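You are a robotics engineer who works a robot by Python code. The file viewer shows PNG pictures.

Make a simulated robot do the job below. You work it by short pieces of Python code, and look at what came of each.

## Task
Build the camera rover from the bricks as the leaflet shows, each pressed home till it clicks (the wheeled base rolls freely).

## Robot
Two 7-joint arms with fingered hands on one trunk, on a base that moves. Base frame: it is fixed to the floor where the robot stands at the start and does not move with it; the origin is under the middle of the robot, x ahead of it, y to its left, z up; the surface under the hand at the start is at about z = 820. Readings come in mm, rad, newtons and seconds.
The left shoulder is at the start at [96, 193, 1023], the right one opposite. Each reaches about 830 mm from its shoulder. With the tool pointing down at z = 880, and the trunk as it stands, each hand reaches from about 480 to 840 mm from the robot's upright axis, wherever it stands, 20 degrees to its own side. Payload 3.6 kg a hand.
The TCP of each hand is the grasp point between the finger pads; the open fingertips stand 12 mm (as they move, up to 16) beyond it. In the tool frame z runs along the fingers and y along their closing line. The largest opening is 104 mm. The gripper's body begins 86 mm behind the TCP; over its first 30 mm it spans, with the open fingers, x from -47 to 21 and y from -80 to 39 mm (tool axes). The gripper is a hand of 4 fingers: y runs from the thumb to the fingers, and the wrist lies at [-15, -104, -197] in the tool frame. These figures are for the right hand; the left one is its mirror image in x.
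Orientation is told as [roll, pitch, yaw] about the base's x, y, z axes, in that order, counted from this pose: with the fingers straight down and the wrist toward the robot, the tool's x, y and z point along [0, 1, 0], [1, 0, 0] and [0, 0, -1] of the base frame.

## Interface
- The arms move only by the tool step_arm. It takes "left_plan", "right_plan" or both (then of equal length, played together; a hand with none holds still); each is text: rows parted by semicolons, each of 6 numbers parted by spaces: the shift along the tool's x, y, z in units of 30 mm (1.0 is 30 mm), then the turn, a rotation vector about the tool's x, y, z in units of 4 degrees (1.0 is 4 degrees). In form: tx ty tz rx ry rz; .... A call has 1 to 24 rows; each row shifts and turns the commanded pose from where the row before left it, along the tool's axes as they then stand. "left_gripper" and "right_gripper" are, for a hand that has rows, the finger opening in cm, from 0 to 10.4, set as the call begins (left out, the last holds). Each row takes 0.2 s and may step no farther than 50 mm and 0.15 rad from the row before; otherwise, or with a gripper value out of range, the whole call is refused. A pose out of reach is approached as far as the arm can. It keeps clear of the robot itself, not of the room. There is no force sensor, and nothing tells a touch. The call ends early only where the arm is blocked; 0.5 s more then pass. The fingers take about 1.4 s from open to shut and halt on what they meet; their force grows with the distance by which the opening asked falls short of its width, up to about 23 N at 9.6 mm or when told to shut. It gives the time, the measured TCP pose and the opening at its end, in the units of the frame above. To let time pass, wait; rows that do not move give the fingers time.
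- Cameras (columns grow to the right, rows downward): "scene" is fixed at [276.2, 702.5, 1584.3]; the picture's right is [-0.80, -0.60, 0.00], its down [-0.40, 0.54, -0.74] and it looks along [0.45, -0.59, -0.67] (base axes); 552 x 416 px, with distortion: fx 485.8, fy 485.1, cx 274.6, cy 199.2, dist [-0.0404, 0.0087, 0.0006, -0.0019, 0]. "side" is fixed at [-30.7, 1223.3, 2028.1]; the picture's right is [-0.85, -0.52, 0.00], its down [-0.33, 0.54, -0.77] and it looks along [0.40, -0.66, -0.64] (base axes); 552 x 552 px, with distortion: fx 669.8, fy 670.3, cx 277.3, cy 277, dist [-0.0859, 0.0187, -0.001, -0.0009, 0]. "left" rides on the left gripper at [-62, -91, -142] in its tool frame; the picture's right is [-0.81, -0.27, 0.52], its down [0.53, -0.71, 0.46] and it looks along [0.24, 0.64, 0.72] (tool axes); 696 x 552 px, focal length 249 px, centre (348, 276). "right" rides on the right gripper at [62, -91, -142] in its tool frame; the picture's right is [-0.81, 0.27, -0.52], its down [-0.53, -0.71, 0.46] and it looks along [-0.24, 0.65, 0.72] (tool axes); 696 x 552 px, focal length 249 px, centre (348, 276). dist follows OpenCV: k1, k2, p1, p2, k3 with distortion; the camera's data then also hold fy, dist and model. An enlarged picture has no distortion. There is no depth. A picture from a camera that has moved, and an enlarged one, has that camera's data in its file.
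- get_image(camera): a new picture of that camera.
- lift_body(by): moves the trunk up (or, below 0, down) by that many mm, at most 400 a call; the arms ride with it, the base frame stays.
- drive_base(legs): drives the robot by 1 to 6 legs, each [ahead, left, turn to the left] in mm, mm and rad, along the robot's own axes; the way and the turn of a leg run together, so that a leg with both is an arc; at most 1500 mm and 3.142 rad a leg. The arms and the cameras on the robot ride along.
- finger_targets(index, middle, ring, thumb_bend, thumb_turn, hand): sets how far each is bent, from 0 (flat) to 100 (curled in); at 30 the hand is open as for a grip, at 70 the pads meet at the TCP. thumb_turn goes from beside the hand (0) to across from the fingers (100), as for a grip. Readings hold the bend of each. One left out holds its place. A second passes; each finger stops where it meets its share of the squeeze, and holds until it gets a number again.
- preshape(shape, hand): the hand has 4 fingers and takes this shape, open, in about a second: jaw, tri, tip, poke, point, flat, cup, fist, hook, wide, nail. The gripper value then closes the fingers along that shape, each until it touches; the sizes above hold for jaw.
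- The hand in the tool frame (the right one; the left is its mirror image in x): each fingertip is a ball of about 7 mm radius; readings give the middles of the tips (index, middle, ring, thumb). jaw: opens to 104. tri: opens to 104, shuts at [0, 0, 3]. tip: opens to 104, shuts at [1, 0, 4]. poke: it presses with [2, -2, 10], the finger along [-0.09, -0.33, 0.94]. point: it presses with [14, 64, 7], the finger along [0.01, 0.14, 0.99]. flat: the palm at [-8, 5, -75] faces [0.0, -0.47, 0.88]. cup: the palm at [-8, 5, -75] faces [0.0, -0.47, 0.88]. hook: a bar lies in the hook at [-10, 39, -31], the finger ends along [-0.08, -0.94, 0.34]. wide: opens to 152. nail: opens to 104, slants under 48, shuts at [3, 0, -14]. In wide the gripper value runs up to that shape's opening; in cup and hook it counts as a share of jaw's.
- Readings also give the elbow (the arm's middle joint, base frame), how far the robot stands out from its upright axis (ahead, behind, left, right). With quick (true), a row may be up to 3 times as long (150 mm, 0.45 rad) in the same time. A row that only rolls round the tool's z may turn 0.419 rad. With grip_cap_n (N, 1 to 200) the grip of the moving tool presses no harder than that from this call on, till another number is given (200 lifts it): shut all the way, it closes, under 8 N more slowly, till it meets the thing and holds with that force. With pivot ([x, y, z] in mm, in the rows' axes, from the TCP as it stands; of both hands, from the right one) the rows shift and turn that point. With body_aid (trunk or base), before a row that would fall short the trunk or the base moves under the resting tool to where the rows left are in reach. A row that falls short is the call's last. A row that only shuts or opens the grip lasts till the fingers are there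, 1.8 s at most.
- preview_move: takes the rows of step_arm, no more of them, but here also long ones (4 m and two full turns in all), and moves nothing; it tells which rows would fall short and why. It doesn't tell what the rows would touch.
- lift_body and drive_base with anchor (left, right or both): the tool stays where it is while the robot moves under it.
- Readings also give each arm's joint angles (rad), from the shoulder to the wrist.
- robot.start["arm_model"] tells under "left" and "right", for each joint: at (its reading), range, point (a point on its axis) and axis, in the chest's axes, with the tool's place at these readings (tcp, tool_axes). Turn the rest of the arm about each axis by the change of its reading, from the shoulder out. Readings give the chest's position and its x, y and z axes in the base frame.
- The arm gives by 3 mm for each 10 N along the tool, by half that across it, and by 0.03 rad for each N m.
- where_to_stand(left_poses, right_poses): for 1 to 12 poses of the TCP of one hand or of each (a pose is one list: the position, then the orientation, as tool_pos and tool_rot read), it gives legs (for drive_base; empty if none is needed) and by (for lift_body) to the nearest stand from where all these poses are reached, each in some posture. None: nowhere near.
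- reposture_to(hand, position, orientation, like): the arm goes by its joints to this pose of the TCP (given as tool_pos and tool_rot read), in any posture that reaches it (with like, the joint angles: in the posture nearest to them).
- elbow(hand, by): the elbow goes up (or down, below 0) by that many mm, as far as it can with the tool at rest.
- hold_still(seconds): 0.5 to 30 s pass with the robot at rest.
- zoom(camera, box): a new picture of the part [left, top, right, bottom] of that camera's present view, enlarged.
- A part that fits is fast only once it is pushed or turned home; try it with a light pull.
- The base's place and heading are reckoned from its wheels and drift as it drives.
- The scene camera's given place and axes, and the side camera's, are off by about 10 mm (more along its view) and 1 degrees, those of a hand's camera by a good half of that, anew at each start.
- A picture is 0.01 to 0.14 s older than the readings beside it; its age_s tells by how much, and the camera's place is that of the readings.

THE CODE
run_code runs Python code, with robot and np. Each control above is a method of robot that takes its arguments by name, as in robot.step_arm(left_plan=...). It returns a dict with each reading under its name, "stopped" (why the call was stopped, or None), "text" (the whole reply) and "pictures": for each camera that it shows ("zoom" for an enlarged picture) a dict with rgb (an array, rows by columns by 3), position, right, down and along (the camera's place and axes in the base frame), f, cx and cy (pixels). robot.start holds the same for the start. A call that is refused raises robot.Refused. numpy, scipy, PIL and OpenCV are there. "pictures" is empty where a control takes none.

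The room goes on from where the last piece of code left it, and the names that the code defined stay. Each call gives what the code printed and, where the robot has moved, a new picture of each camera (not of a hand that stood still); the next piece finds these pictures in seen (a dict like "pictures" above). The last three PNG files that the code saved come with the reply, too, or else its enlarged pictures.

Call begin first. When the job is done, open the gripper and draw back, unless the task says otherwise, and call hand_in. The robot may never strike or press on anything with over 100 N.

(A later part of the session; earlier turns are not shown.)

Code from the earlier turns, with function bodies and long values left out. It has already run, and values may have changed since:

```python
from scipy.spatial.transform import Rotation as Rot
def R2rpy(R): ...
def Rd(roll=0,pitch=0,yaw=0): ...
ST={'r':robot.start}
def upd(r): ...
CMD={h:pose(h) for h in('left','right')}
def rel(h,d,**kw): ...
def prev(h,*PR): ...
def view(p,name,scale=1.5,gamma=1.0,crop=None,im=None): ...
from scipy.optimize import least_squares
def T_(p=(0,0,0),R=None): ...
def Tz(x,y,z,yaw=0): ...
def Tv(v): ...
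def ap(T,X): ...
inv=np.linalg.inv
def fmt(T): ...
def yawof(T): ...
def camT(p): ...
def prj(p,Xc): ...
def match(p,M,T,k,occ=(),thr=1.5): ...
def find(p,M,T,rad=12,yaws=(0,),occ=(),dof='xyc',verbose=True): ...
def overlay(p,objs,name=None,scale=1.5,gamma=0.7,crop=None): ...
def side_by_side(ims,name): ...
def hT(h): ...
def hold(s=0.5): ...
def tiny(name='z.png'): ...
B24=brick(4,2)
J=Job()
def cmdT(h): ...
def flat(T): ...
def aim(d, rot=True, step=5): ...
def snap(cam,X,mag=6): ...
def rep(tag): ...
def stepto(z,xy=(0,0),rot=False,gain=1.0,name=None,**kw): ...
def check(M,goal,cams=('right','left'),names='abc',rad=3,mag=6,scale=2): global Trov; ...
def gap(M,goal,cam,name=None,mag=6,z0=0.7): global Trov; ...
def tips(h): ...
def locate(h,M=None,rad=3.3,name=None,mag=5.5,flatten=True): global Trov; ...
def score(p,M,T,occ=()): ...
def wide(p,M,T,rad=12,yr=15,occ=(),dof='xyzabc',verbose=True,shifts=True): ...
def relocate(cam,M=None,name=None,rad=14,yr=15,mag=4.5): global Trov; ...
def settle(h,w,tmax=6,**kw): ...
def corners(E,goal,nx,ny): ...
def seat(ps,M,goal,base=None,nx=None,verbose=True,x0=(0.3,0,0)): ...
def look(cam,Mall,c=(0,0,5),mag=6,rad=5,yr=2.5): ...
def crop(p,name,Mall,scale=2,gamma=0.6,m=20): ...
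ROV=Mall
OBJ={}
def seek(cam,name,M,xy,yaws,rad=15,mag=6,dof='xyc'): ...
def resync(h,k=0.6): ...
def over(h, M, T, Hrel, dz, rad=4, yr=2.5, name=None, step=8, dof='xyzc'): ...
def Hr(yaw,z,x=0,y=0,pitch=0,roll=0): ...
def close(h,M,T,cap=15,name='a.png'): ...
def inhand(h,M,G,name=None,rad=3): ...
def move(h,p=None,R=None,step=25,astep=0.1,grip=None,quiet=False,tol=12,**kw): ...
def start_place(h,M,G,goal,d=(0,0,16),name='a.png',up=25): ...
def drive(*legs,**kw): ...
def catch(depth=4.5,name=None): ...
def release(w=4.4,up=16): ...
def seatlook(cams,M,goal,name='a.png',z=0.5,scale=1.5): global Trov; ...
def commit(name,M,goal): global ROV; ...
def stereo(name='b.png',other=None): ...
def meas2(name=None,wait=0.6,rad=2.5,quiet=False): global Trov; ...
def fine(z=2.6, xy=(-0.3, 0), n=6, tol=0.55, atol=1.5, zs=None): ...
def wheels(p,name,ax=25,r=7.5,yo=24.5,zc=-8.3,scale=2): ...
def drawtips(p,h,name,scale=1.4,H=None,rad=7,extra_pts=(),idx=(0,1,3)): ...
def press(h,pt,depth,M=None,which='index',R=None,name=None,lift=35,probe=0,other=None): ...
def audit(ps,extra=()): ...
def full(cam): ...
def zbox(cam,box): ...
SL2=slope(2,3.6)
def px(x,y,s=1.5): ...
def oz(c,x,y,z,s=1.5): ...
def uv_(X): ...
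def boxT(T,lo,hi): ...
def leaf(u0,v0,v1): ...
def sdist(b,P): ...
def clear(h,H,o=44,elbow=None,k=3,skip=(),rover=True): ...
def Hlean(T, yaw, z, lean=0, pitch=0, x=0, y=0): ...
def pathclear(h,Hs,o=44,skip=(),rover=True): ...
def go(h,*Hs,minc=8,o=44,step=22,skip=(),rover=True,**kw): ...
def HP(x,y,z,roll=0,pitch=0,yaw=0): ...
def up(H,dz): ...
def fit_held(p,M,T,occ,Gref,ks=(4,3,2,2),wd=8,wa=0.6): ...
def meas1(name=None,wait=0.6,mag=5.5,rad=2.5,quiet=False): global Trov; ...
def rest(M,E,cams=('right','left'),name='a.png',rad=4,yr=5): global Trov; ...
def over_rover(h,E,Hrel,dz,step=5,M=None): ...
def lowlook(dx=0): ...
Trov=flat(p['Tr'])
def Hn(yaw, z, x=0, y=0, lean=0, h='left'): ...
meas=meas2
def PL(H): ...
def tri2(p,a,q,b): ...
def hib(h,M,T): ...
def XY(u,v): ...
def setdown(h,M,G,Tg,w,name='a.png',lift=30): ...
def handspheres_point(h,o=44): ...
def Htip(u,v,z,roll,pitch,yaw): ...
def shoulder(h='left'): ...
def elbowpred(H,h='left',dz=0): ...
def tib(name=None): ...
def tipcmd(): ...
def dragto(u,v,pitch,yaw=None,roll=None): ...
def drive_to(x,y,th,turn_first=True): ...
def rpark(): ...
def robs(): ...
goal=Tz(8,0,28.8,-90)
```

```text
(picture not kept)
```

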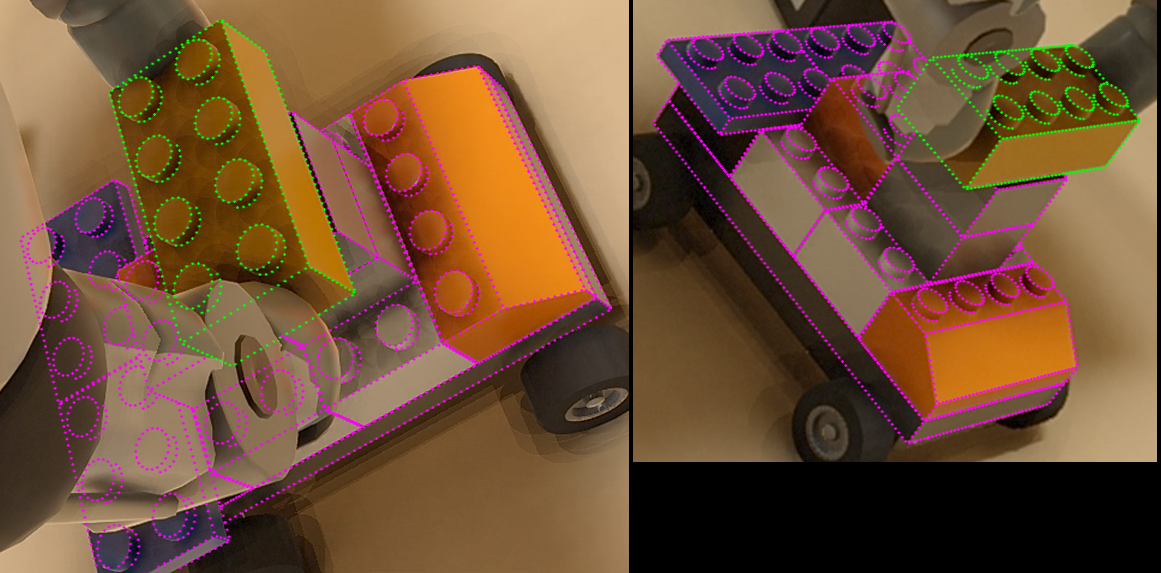

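```python
tiny()
rel('left',[0,0,2.0],quiet=True)
release(4.4,up=20)
settle('left',4.4,grip_cap_n=200)
E=rest(B24,J.rel,cams=('left','right'),name=None,rad=2.5,yr=2.5)
assert np.hypot(*(E[:2,3]-goal[:2,3]))<0.6
Mall=ROV+B24.moved(E)
press('left',(8.0,-2.4,28.8+11.3+0.9),14,M=Mall,which='index',R=Rd(0,0,yawof(Trov)+90),name='b.png',other='right')
E=seatlook(('left','right'),B24,goal,name='a.png',z=0.2); print(fmt(Trov))
```

```text
opening 44.6 tips [[-0.2, 30.1, 4.2], [0.5, -30.3, 3.0]]
opening 44.6 tips [[-0.2, 30.1, 4.2], [0.5, -30.3, 3.0]]
rests at xyz 7.93 -0.00 30.00 rpy 0.68 -0.92 -89.88 [np.float64(0.82), np.float64(0.81)]
tip was over point by [-0.1  0.5  2.6] lag 10.7 tip [ 0.3 29.2  4.3]
seat z -0.04 tilt -0.3 0.0 (0,16):-0.11 (16,16):-0.12 (0,-16):0.05 (16,-16):0.04 sc [np.float64(0.91), np.float64(0.89)]
xyz 803.83 -42.87 834.33 rpy 0.00 0.00 -104.04
at 1258 s; pictures: scene, left, side, z.png, b.png, a.png
```

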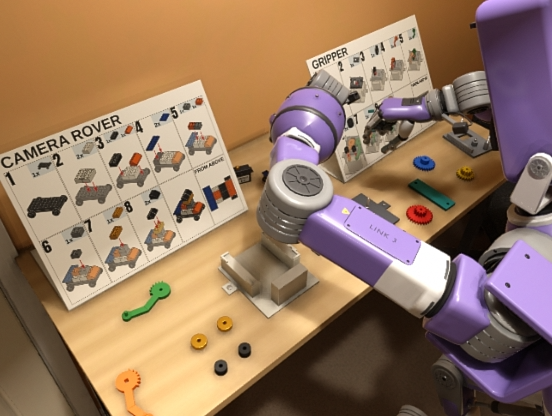

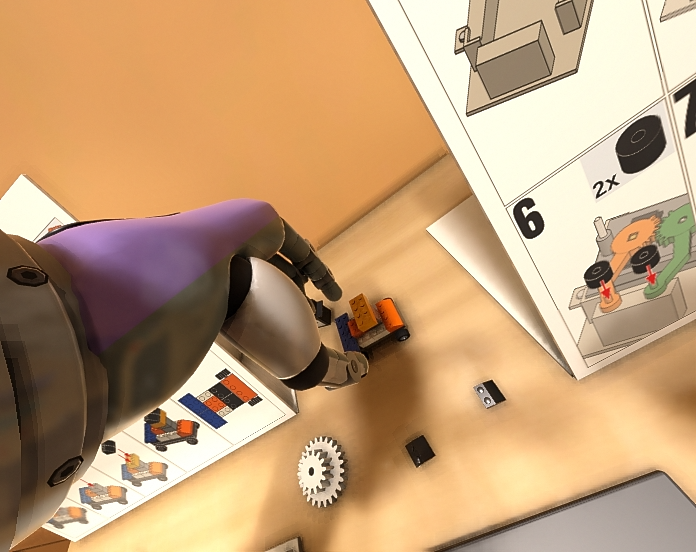

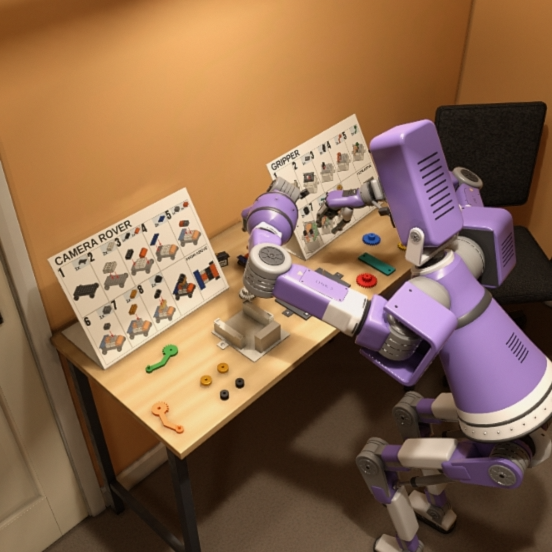

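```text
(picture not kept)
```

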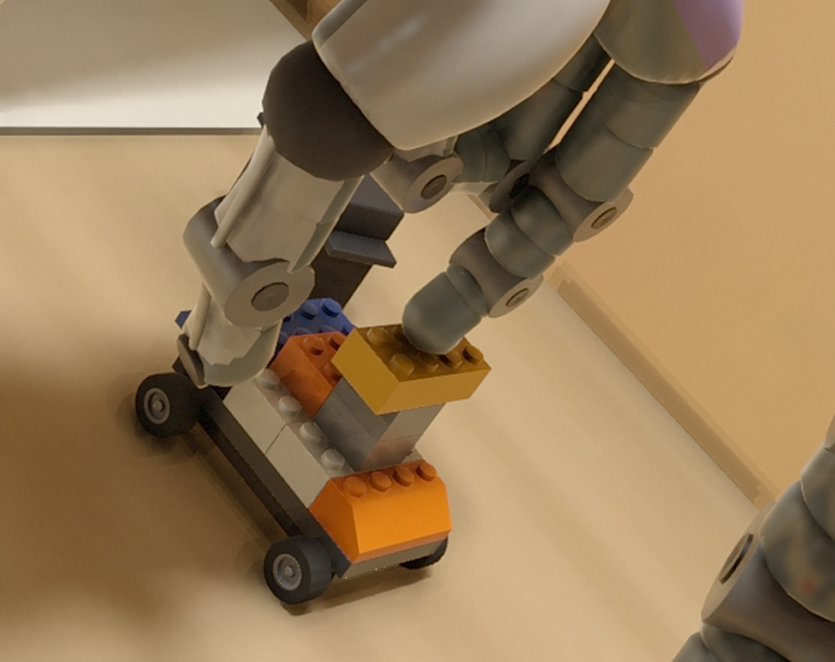

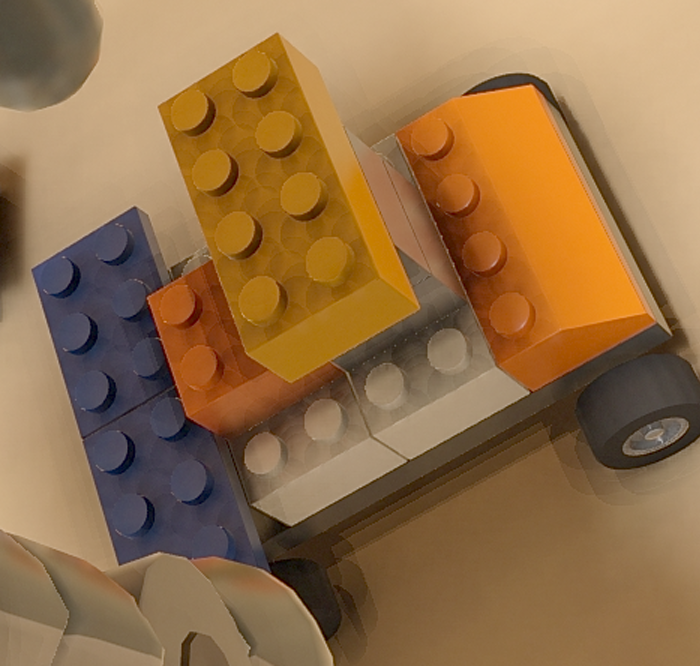

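```python
tiny()
commit('yellow',B24,goal)
for y,lean in ((8,8),(-8,8),(-8,4)):
    Hpl=Trov@Tz(8,y,38.4,0)@Hn(0,8,lean=lean); E,d=elbowpred(Hpl); print(y,lean,'d %.0f'%d,clear('left',Hpl,26,E,3,skip=('table',),rover=False))
ims=[seek('left','bslope2',SL2,OBJ['bslope2'][:2,3],np.arange(-102,-86,2.5),rad=8),seek('left','bslope1',SL2,OBJ['bslope1'][:2,3],np.arange(-110,-94,2.5),rad=8)]; side_by_side(ims,'b.png')
rel('left',[0,0,20],step=10,quiet=True)
upd(robot.preshape(shape='nail',hand='left')); hold(1.0); settle('left',2.8)
T=OBJ['bslope2']; Hrel=Hn(0,8,lean=8,x=-0.5); Hp=T@Hrel
go('left',HP(740,-15,935,4,0,-55),up(Hp,85),up(Hp,35),o=28)
T=over('left',SL2,T,Hrel,14,rad=6,yr=5,dof='xyc')
T=over('left',SL2,T,Hrel,4,rad=3,step=5,dof='xyc')
T=over('left',SL2,T,Hrel,0.8,rad=3,step=3,dof='xyc')
T,p=hib('left',SL2,T); print(Hrel[:3,3].round(1)); overlay(p,[(SL2,T)],'a.png',1.2,0.5)
```

```text
8 8 d 594 [(27.7, 'servo', 't2'), (32.8, 'rleaf', 'wrist'), (58.5, 'gleaf', 'kn')]
-8 8 d 578 [(40.8, 'servo', 't2'), (46.5, 'rleaf', 'wrist'), (56.8, 'gleaf', 'kn')]
-8 4 d 591 [(35.6, 'rleaf', 'wrist'), (40.5, 'servo', 't2'), (57.0, 'gleaf', 'kn')]
bslope2 xyz 697.67 -12.73 820.00 rpy 0.00 0.00 -94.14 score 0.75
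bslope1 xyz 696.48 -83.42 820.00 rpy 0.00 0.00 -102.30 score 0.75
opening 27.8 tips [[-1.7, 20.6, -12.9], [-2.3, -21.9, -15.5]]
left at [702.8 -12.  849.5] path min (26.3, 'gear', 't2') now [(25.7, 'gear', 't2'), (35.4, 'table', 't2')] q [ 2.2  0.6 -1.5  1.6  1.8 -1.  -0.6]
brick xyz 697.27 -12.20 820.00 rpy 0.00 0.00 -93.96 score 0.67 hand in brick [-0.9  4.9 29.5]
brick xyz 698.25 -13.60 820.00 rpy 0.00 0.00 -93.82 score 0.61 hand in brick [0.2 4.2 8.6]
brick xyz 696.84 -11.48 820.00 rpy 0.00 0.00 -93.71 score 0.52 hand in brick [ 1.   4.4 -3. ]
hand in brick [-0.25  3.5  -3.26] brick xyz 698.11 -12.83 818.23 rpy 0.00 0.00 -93.91 sc 0.62 cmd [701.7 -11.8 815.8] pose [702.  -12.6 814.7]
[-0.1  4.3 -5.7]
at 1274 s; pictures: scene, left, side, z.png, b.png, a.png
```

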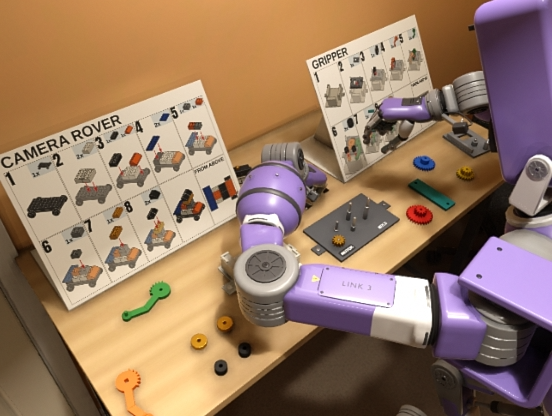

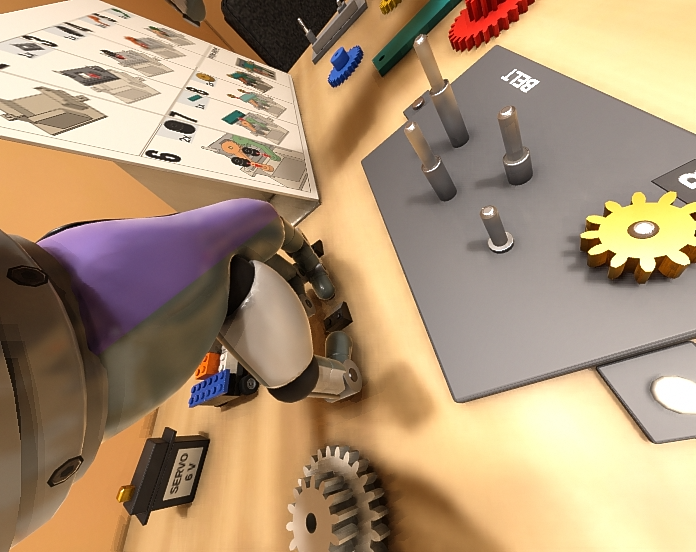

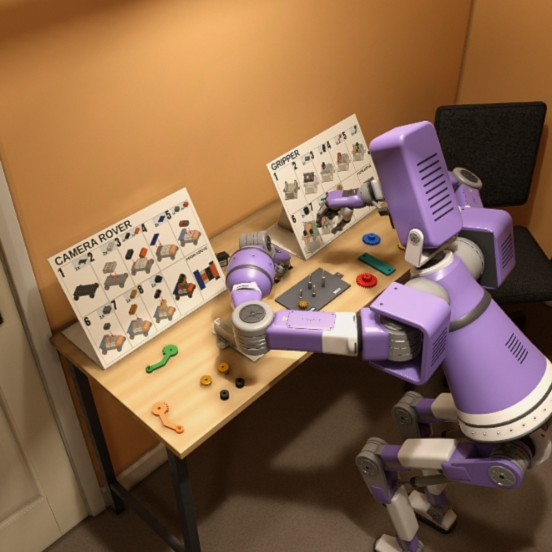

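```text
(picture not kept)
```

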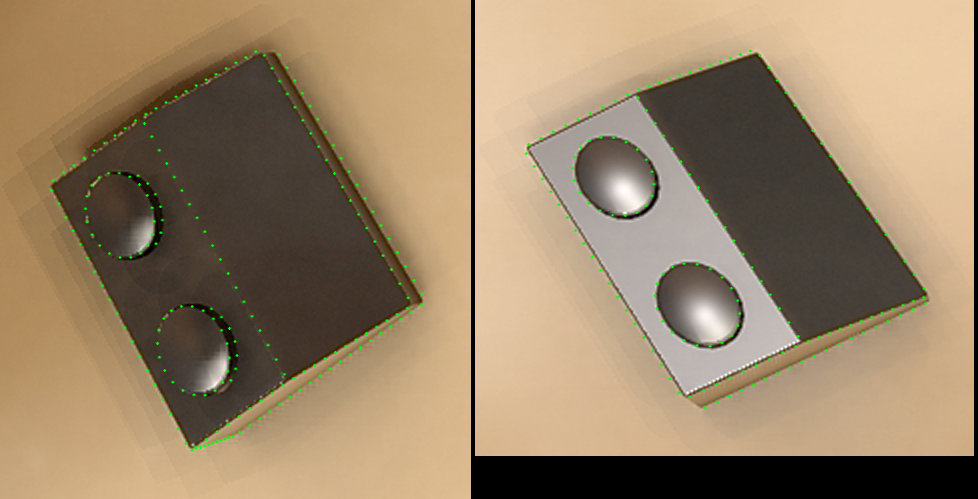

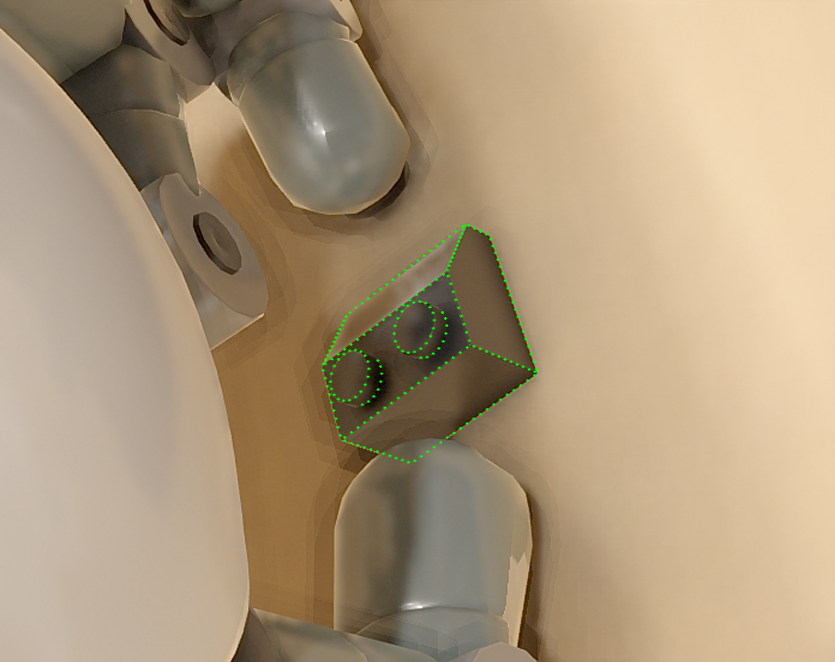

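```python
tiny()
rel('left',[0,0,-1.1],quiet=True); T,p=hib('left',SL2,T)
rel('left',[0,0,-1.1],quiet=True); T,p=hib('left',SL2,T)
G=close('left',SL2,T,cap=5,name='a.png')
q=snap('right',T[:3,3]+[0,0,6],6); view(q,'b.png',1.2,0.6)
```

```text
hand in brick [-0.14  3.46 -3.64] brick xyz 698.18 -12.95 818.31 rpy 0.00 0.00 -93.92 sc 0.65 cmd [701.7 -11.8 814.7] pose [701.8 -13.3 814.4]
hand in brick [ 0.14  3.55 -4.03] brick xyz 698.93 -14.57 817.77 rpy 0.00 0.00 -93.83 sc 0.63 cmd [701.7 -11.8 813.6] pose [701.8 -13.6 814. ]
opening 11.7 tips [[-3.2, 11.9, -14.1], [-3.0, -14.5, -15.9]]
in hand xyz -3.05 0.41 -4.83 rpy 172.49 -4.16 87.78 score 0.52
at 1278 s; pictures: scene, left, side, z.png, a.png, b.png
```

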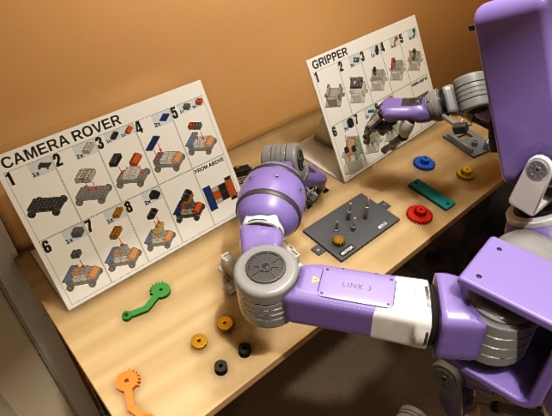

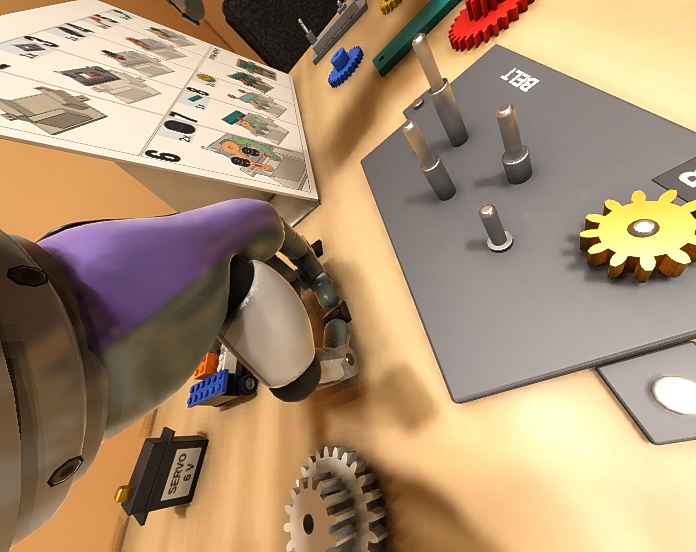

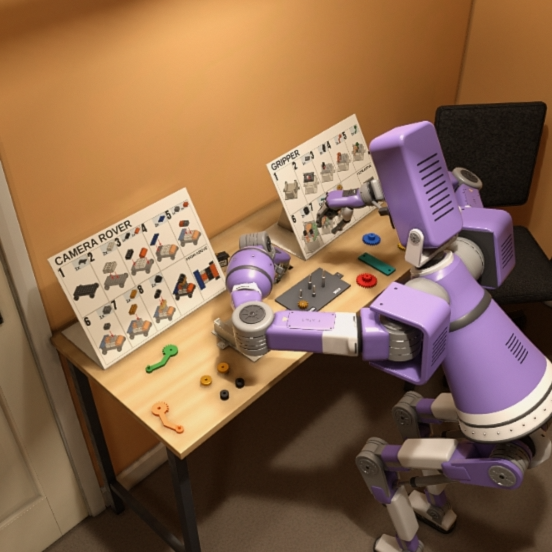

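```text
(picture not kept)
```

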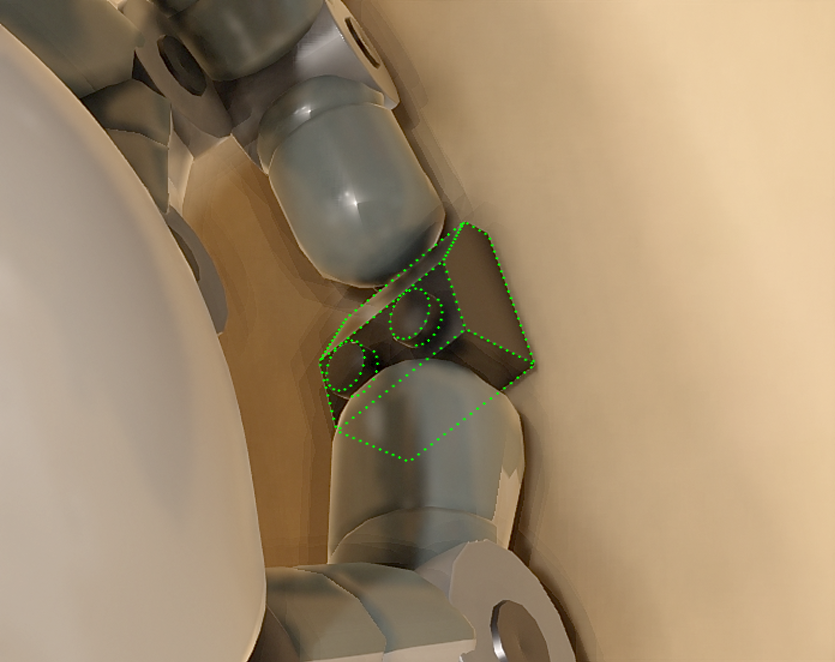

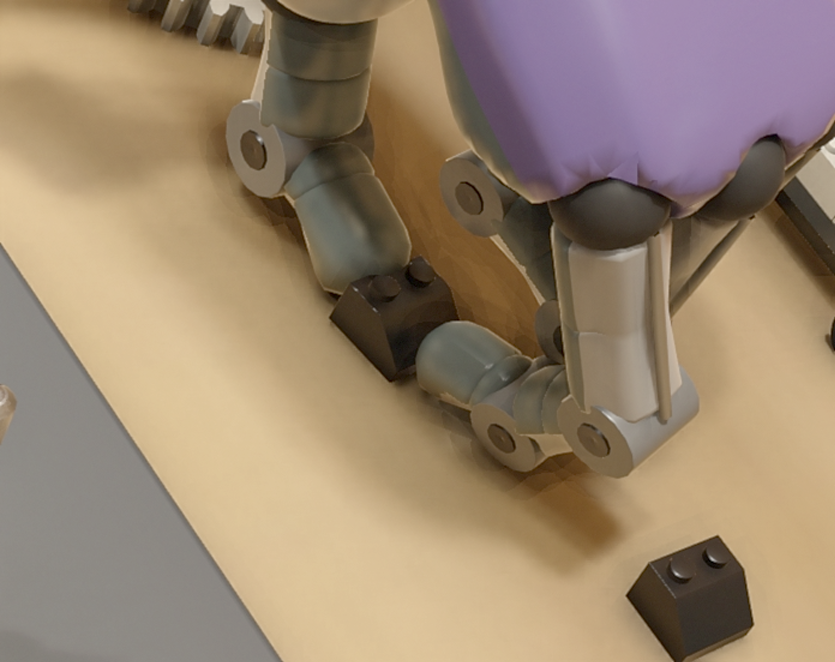

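```python
tiny()
rel('left',[0,0,5],step=2.5,quiet=True); G=inhand('left',SL2,G)
for i in range(3):
    hold(5); G=inhand('left',SL2,G,'a.png'); print(fmt(hT('left')@G))
q=snap('right',T[:3,3]+[0,0,9],6); view(q,'b.png',1.2,0.6)
```

```text
in hand xyz -2.87 0.12 -4.97 rpy 173.84 -6.68 88.64 score 0.60 open 11.5
in hand xyz -2.92 0.04 -5.09 rpy 173.86 -6.66 88.65 score 0.55 open 11.5
xyz 699.31 -12.39 822.64 rpy 1.87 6.46 -91.82
in hand xyz -2.93 0.03 -5.11 rpy 173.84 -6.64 88.64 score 0.57 open 11.5
xyz 699.30 -12.38 822.65 rpy 1.86 6.45 -91.81
in hand xyz -2.93 0.02 -5.12 rpy 173.85 -6.64 88.63 score 0.56 open 11.5
xyz 699.30 -12.37 822.66 rpy 1.86 6.44 -91.80
at 1296 s; pictures: scene, left, side, z.png, a.png, b.png
```

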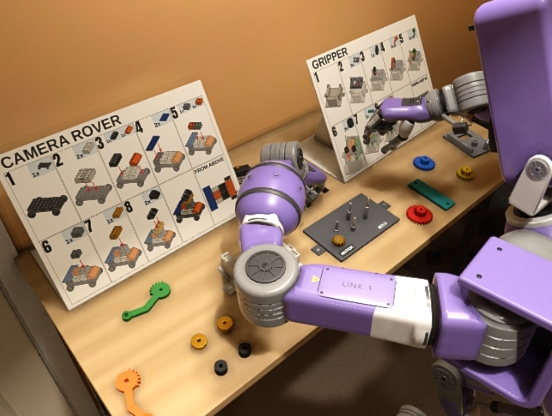

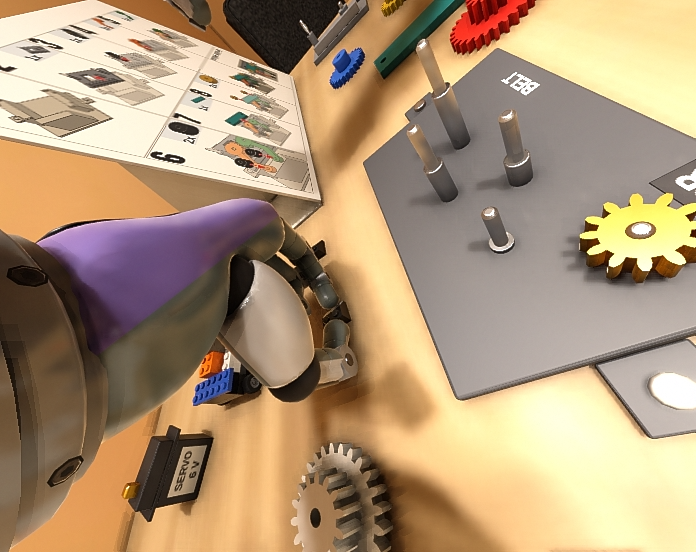

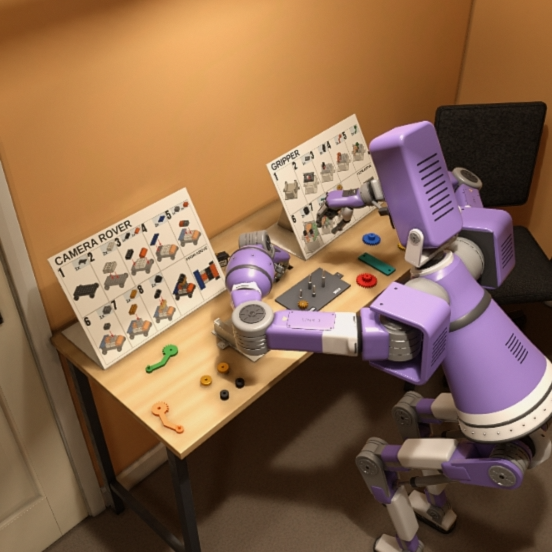

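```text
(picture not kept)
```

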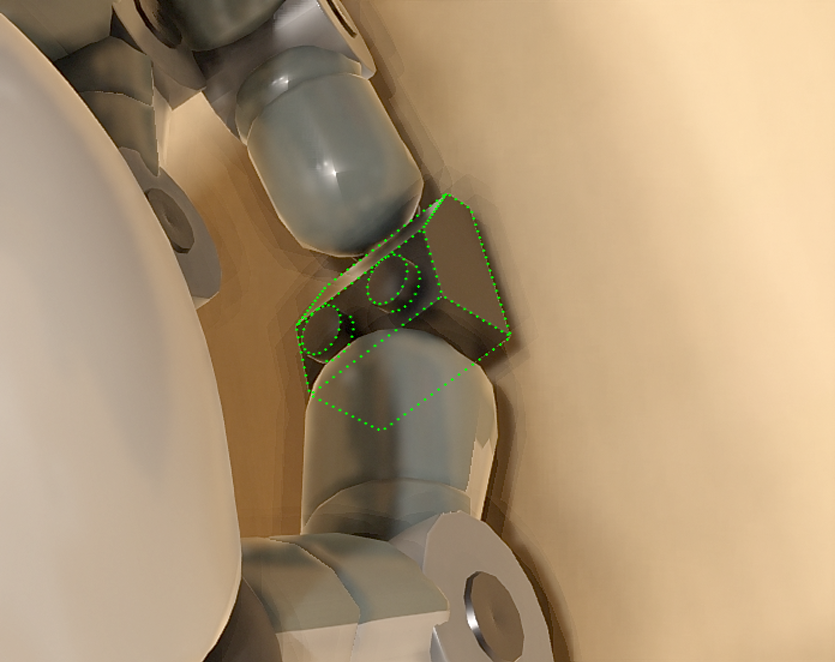

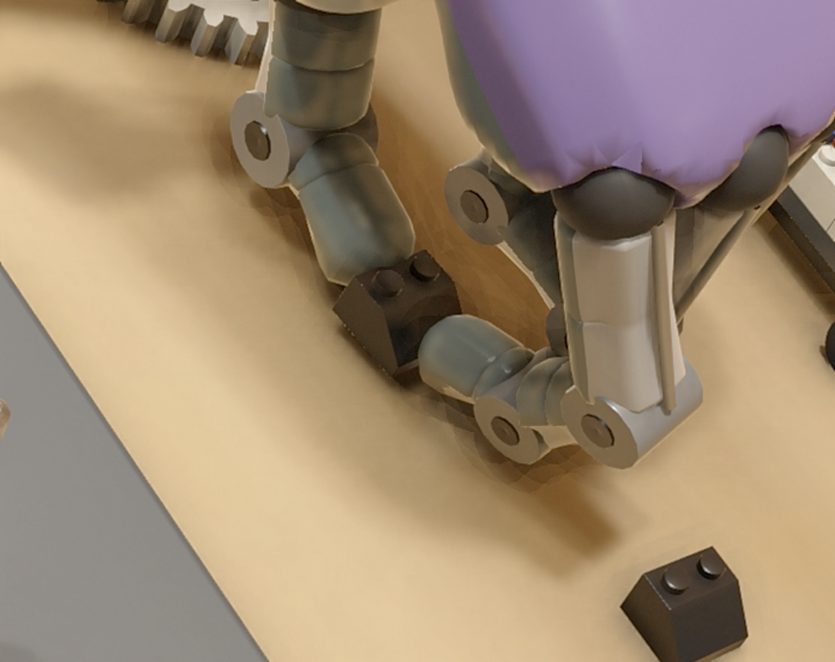

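```python
tiny()
rel('left',[0,0,50],step=10,quiet=True)
go('left',T_((705,50,920),CMD['left'][1]),o=16)
drive([6,0,-0.10])
go('right',HP(612,-145,954,0,-20,20),o=30)
relocate('right',rad=10,yr=5)
G=inhand('left',SL2,G)
goal=Tz(8,8,38.4,0); H=Trov@T_((0,0,9))@goal@inv(G); E,d=elbowpred(H); print(np.degrees(R2rpy(H[:3,:3])).round(1),'d %.0f'%d,clear('left',H,26,E,3,skip=('table',),rover=False))
prev('left',(up(H,35)[:3,3],H[:3,:3]),(up(H,-10)[:3,3],H[:3,:3]))
```

```text
left at [705.   48.9 917.9] path min (37.0, 'gear', 'ttip') now [(63.4, 'fixture', 'ttip'), (66.3, 'gear', 'ttip')] q [ 2.3  0.7 -1.4  1.6  1.9 -1.2 -0.7]
[] [145.9, 27.9, -0.19]
right at [ 611.4 -144.9  953.2] path min (91.0, 'gleaf', 'itip') now [(87.1, 'peg', 'arm1.0'), (91.2, 'gleaf', 'itip')] q [ 1.9  1.  -0.9  2.4  1.  -1.3  0.9]
wide: xyz 803.25 -40.70 834.28 rpy -0.09 0.29 -103.97 score 0.76
in hand xyz -2.57 0.35 -4.57 rpy 174.09 -7.23 88.45 score 0.58 open 11.5
[   6.1   -7.  -106.3] d 576 [(20.5, 'rleaf', 'wrist'), (30.1, 'servo', 'ttip'), (70.3, 'gleaf', 'kn')]
every row is in reach
left fingertips at the last pose, as now bent (base frame): [[805.0, -58.0, 883.0], [818.0, -41.0, 923.0], [833.0, -42.0, 932.0], [812.0, -33.0, 881.0]]
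at 1302 s; pictures: scene, right, left, side, z.png
```

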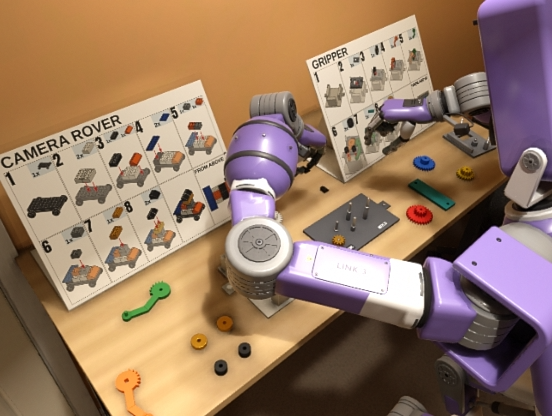

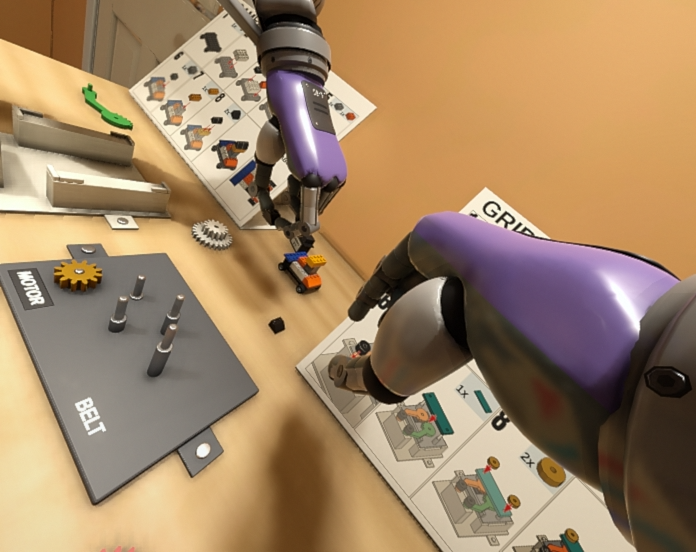

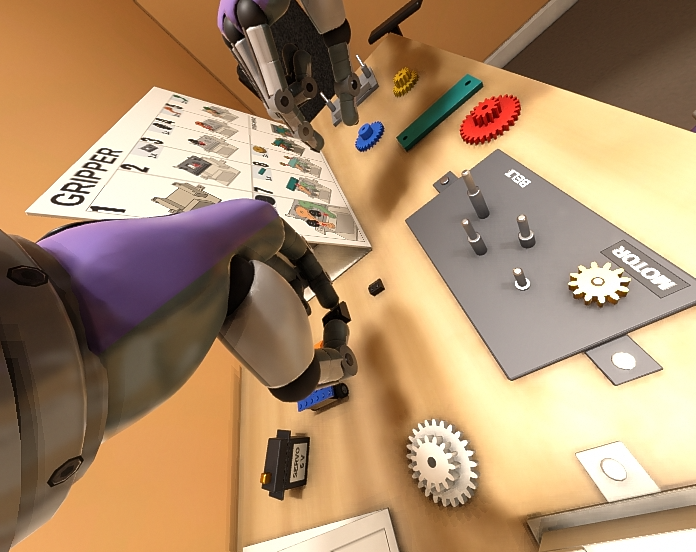

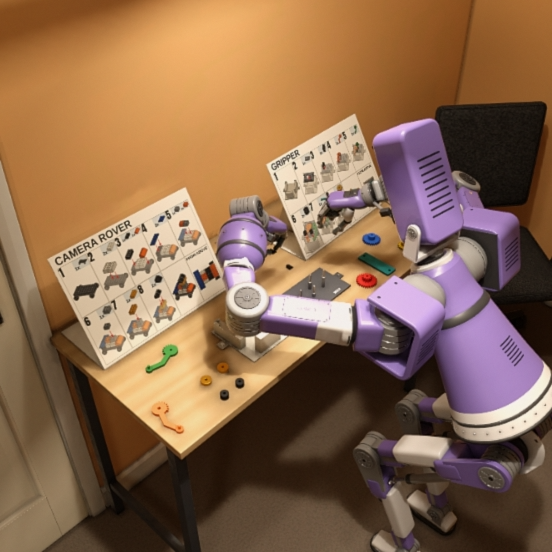

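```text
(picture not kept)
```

```python
tiny()
go('left',up(H,28),o=16,rover=False,step=15)
start_place('left',SL2,G,goal,d=(0,0,9),name='a.png',up=14)
print(clear('left',hT('left'),16,ST['r']['left_elbow'],3,skip=('table',),rover=False),ST['r']['left_joint angles'])
```

```text
left at [813.2 -51.5 907.1] path min (34.0, 'rleaf', 'wrist') now [(33.5, 'rleaf', 'wrist'), (46.7, 'servo', 'ttip')] q [ 2.2  0.3 -1.3  0.8  2.  -1.4 -1.3]
hand goal [812.  -51.4 877.4] [   6.1   -7.  -106.3]
wide: xyz 802.47 -42.80 837.22 rpy 0.02 0.26 -104.05 score 0.82
in hand xyz -2.48 0.34 -4.59 rpy 174.07 -7.40 88.39 score 0.55 open 11.6
err [ 0.2  -1.95 11.12] ang [-0.3 -0.1 -0.1] | cmdz 880.3 inhand [-3.  -0.3 -5.5] rover [803.  -42.3 836.5] -104.0 sc 0.61 0.78 0.21 0.79
[(23.0, 'rleaf', 'wrist'), (36.3, 'servo', 't2'), (67.4, 'gleaf', 'i4')] [2.18, 0.342, -1.314, 0.799, 2.066, -1.367, -1.269]
at 1307 s; pictures: scene, left, side, z.png, a.png
```

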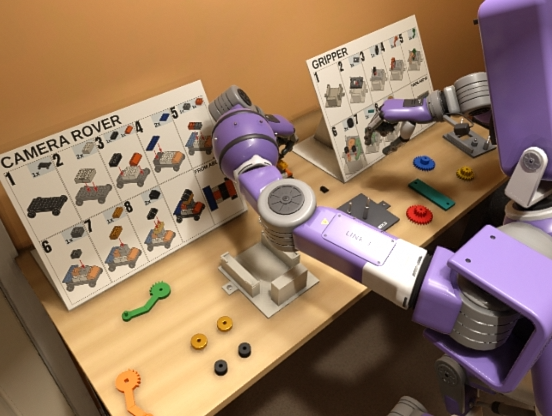

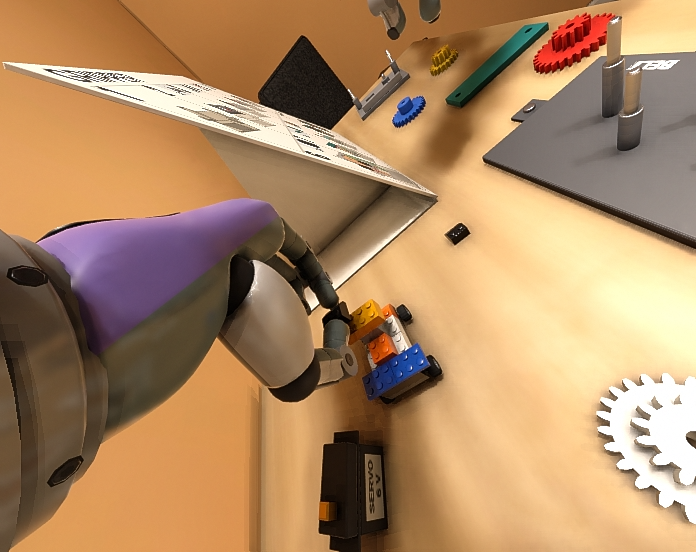

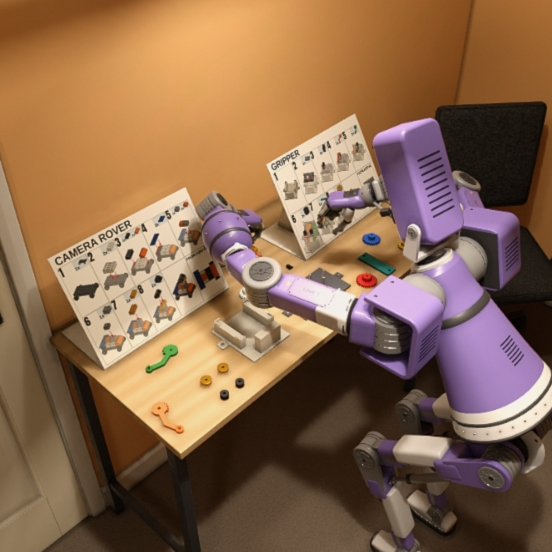

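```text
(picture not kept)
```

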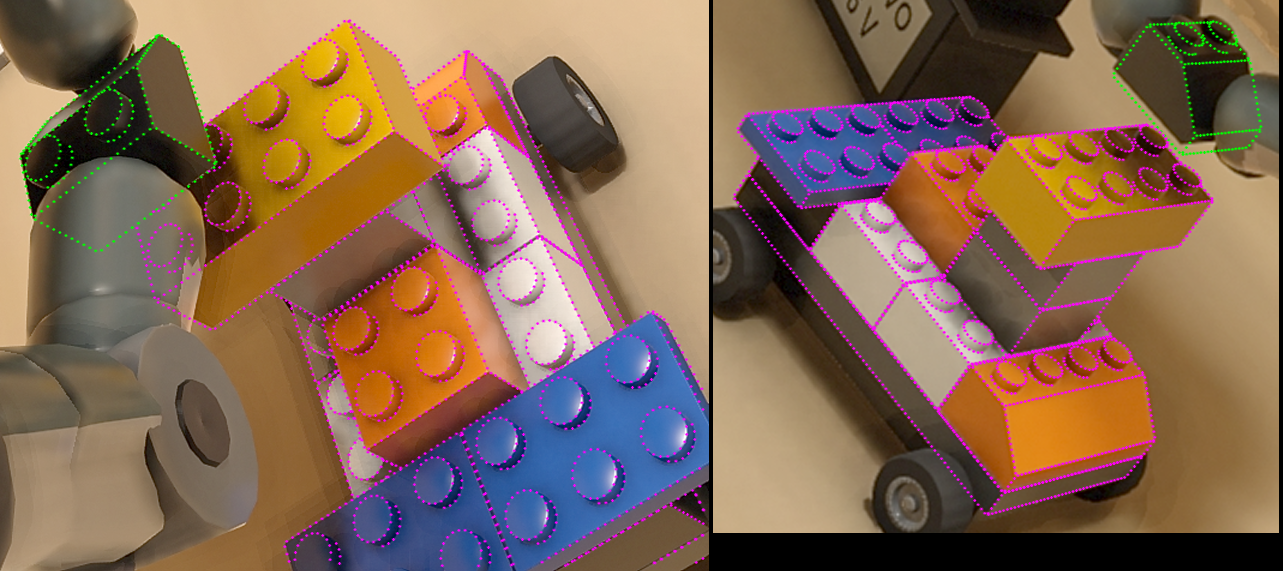

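```python
tiny()
def meas3(name=None,wait=0.6,rad=2.5,quiet=False):
    global Trov
    if wait: hold(wait)
    o='left' if J.h=='right' else 'right'
    c=ap(Trov@J.goal,[0,0,5])*0.65+0.35*Trov[:3,3]
    p=snap(J.h,c,5.5); q=snap(o,c,6)
    Th=find(p,J.M,p['hand']@J.G,rad,dof='xyzabc',verbose=False)
    Tr=find(p,ROV,flat(Trov),3.3,occ=[(J.M,Th)],dof='xyzc',verbose=False)
    Tq=find(q,ROV,flat(Trov),3.5,occ=[(J.M,Th)],dof='xyzabc',verbose=False)
    r=Th[:3,3]-np.array(p['position']); r/=np.linalg.norm(r); best=None
    for s in np.arange(-5,5.01,0.35):
        Ts=T_(r*s)@Th; sc_=score(q,J.M,Tq@inv(Tr)@Ts,[(ROV,Tq)])
        if best is None or sc_>best[0]: best=(sc_,s,Ts)
    E=inv(Tr)@best[2]; sc=np.array([1,1,1,.05,.05,.05])
    for k in (4,3,3,2,2):
        ms=[(pp,inv(camT(pp)),match(pp,ROV,T,min(k,3),[(J.M,T@E)]),match(pp,J.M,T@E,k,[(ROV,T)])) for pp,T in((p,Tr),(q,Tq))]
        def res(x):
            En=E@Tv(x[:6]*sc); Ts=[Tr@Tv(x[6:12]*sc),Tq@Tv(x[12:]*sc)]; out=[]
            for (pp,Ci,m1,m2),T in zip(ms,Ts):
                for (X,u,n,w,K),A in((m1,T),(m2,T@En)): out.append(w*((prj(pp,ap(Ci@A,X))-u)*n).sum(1))
            D=inv(Ts[0])@Ts[1]
            out+= [np.repeat(Ts[0][:2,2]*60,8),np.repeat(Rot.from_matrix(D[:3,:3]).as_rotvec()*60,8)]
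            return np.concatenate(out)
        x=least_squares(res,np.zeros(18),loss='cauchy',f_scale=max(0.4,k/5)).x
        E=E@Tv(x[:6]*sc); Tr=Tr@Tv(x[6:12]*sc); Tq=Tq@Tv(x[12:]*sc)
    Th=Tr@E
    J.G=inv(p['hand'])@Th; J.p=p; J.q=q; J.Th=Th; J.Tr=Tr; J.Tq=Tq; Trov=Tr; J.rel=E
    J.e=E[:3,3]-J.goal[:3,3]; J.a=np.degrees(Rot.from_matrix(E[:3,:3]@J.goal[:3,:3].T).as_rotvec())
    J.sq=score(q,J.M,Tq@E,[(ROV,Tq)])
    if not quiet: print('err',J.e.round(2),'ang',J.a.round(1),'| cmdz %.1f'%CMD[J.h][0][2],'inhand',J.G[:3,3].round(1),'rover',Tr[:3,3].round(1),round(yawof(Tr),1),'s %.1f'%best[1],'sc %.2f %.2f %.2f %.2f'%(score(p,J.M,Th),score(p,ROV,Tr,[(J.M,Th)]),J.sq,score(q,ROV,Tq,[(J.M,Tq@E)])))
    if name: side_by_side([overlay(p,[(J.M,Th),(ROV,Tr)],None,1.2,0.6,-20),overlay(q,[(J.M,Tq@E),(ROV,Tq)],None,1.8,0.6,-20)],name)
meas=meas3
meas('a.png')
```

```text
err [-0.54 -2.39 11.93] ang [-0.5 -0.4  0.3] | cmdz 880.3 inhand [-3.3 -1.  -6.4] rover [803.  -42.3 836.5] -104.0 s -1.9 sc 0.58 0.78 0.58 0.80
at 1308 s; pictures: scene, side, z.png, a.png
```

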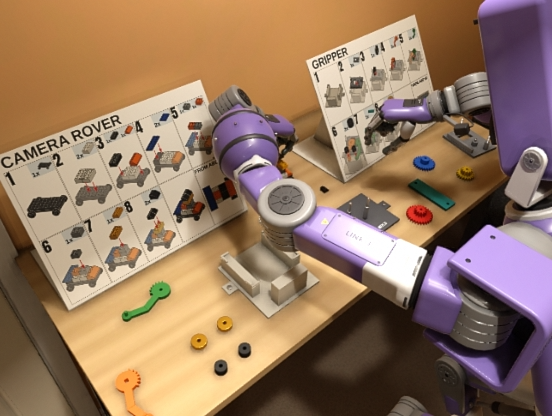

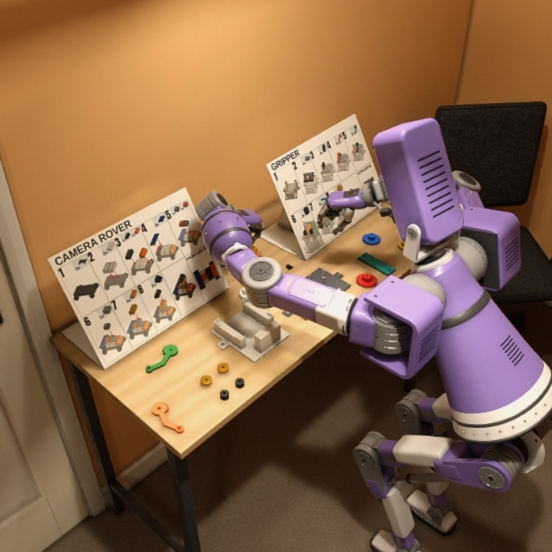

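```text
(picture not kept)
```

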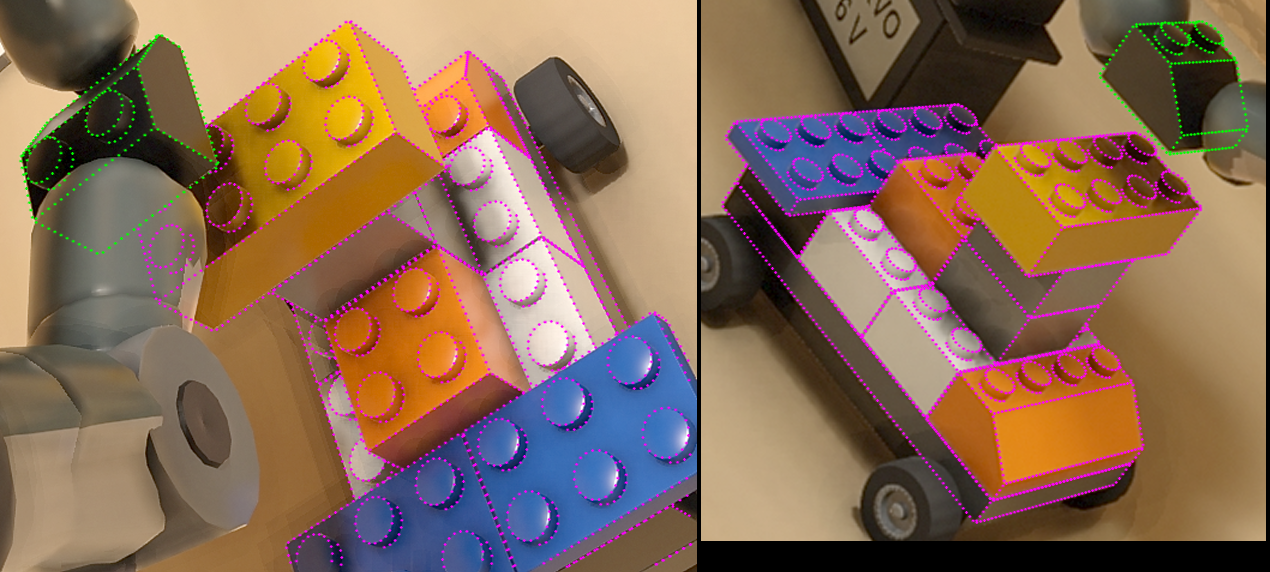

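```python
tiny()
stepto(7.5,(0,0),gain=0.85)
stepto(5.0,(0,0),gain=0.6,rot=np.abs(J.a).max()>1.5)
stepto(3.6,(0,0),gain=0.5)
stepto(2.4,(0,0),gain=0.4,name='a.png')
```

```text
err [ 0.41 -0.2   7.76] ang [-0.4 -0.3  0.3] | cmdz 875.9 inhand [-3.3 -1.  -6.4] rover [803.1 -42.6 834.8] -104.1 s -1.5 sc 0.61 0.78 0.61 0.80
err [ 0.41 -0.21  5.75] ang [-0.4 -0.3  0.3] | cmdz 873.1 inhand [-3.3 -1.  -6.4] rover [803.5 -42.  836.8] -103.9 s -1.5 sc 0.59 0.78 0.64 0.79
err [-0.28  0.37  2.67] ang [-0.6 -0.3  0.1] | cmdz 871.0 inhand [-3.3 -0.9 -6.3] rover [804.2 -41.5 837.4] -104.0 s -1.5 sc 0.57 0.80 0.67 0.79
err [-0.31  0.39  2.75] ang [-0.5 -0.4  0.2] | cmdz 870.7 inhand [-3.3 -1.  -6.4] rover [804.2 -41.4 837.5] -104.0 s -1.5 sc 0.56 0.79 0.63 0.81
at 1312 s; pictures: scene, left, side, z.png, a.png
```

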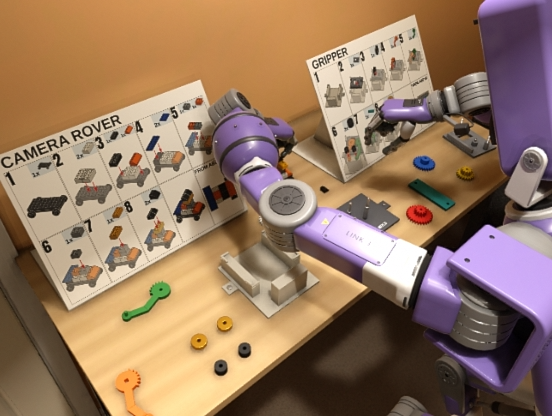

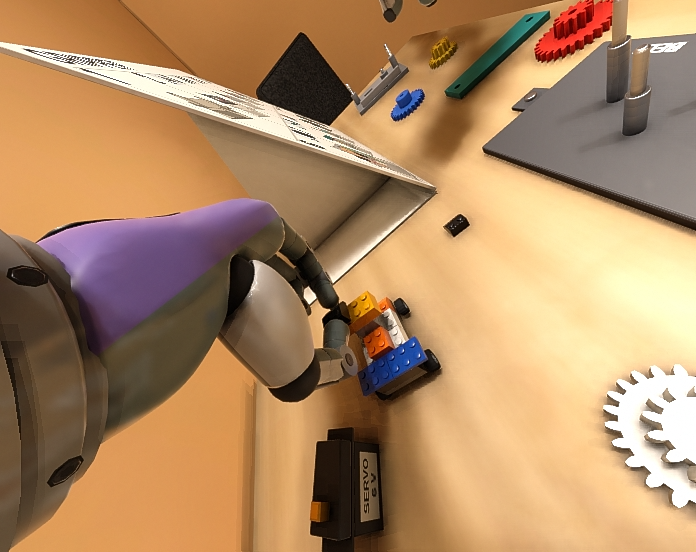

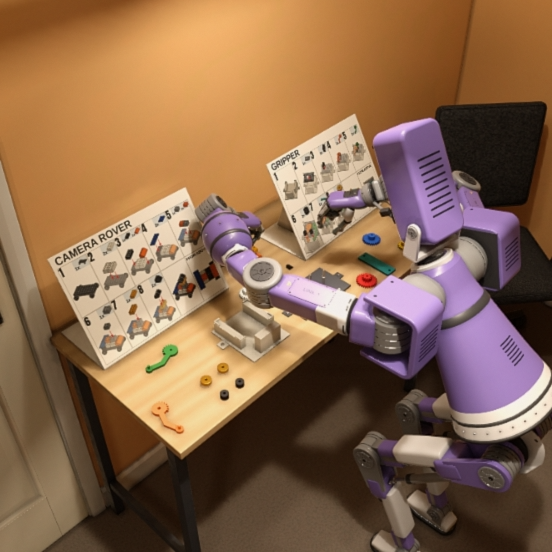

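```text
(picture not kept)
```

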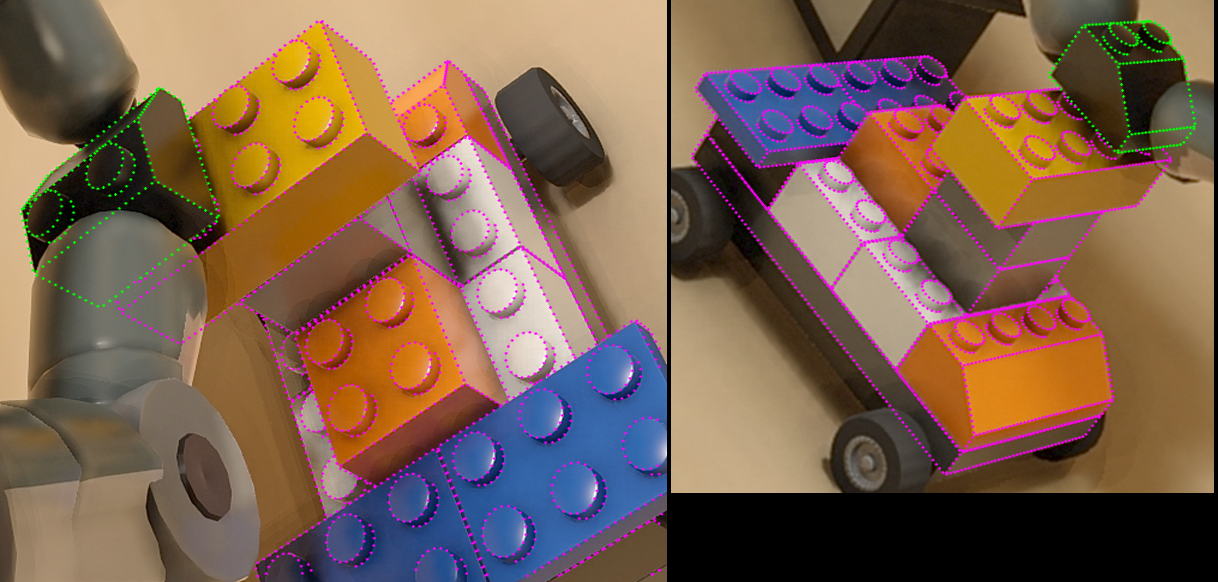

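```python
tiny()
rel('left',[0,0,-0.85],quiet=True); meas('a.png')
```

```text
err [-0.73 -0.4   1.77] ang [-0.4 -0.2  0.1] | cmdz 869.8 inhand [-3.3 -1.  -6.4] rover [803.6 -43.3 837.1] -103.9 s -1.5 sc 0.56 0.79 0.68 0.80
at 1313 s; pictures: scene, side, z.png, a.png
```

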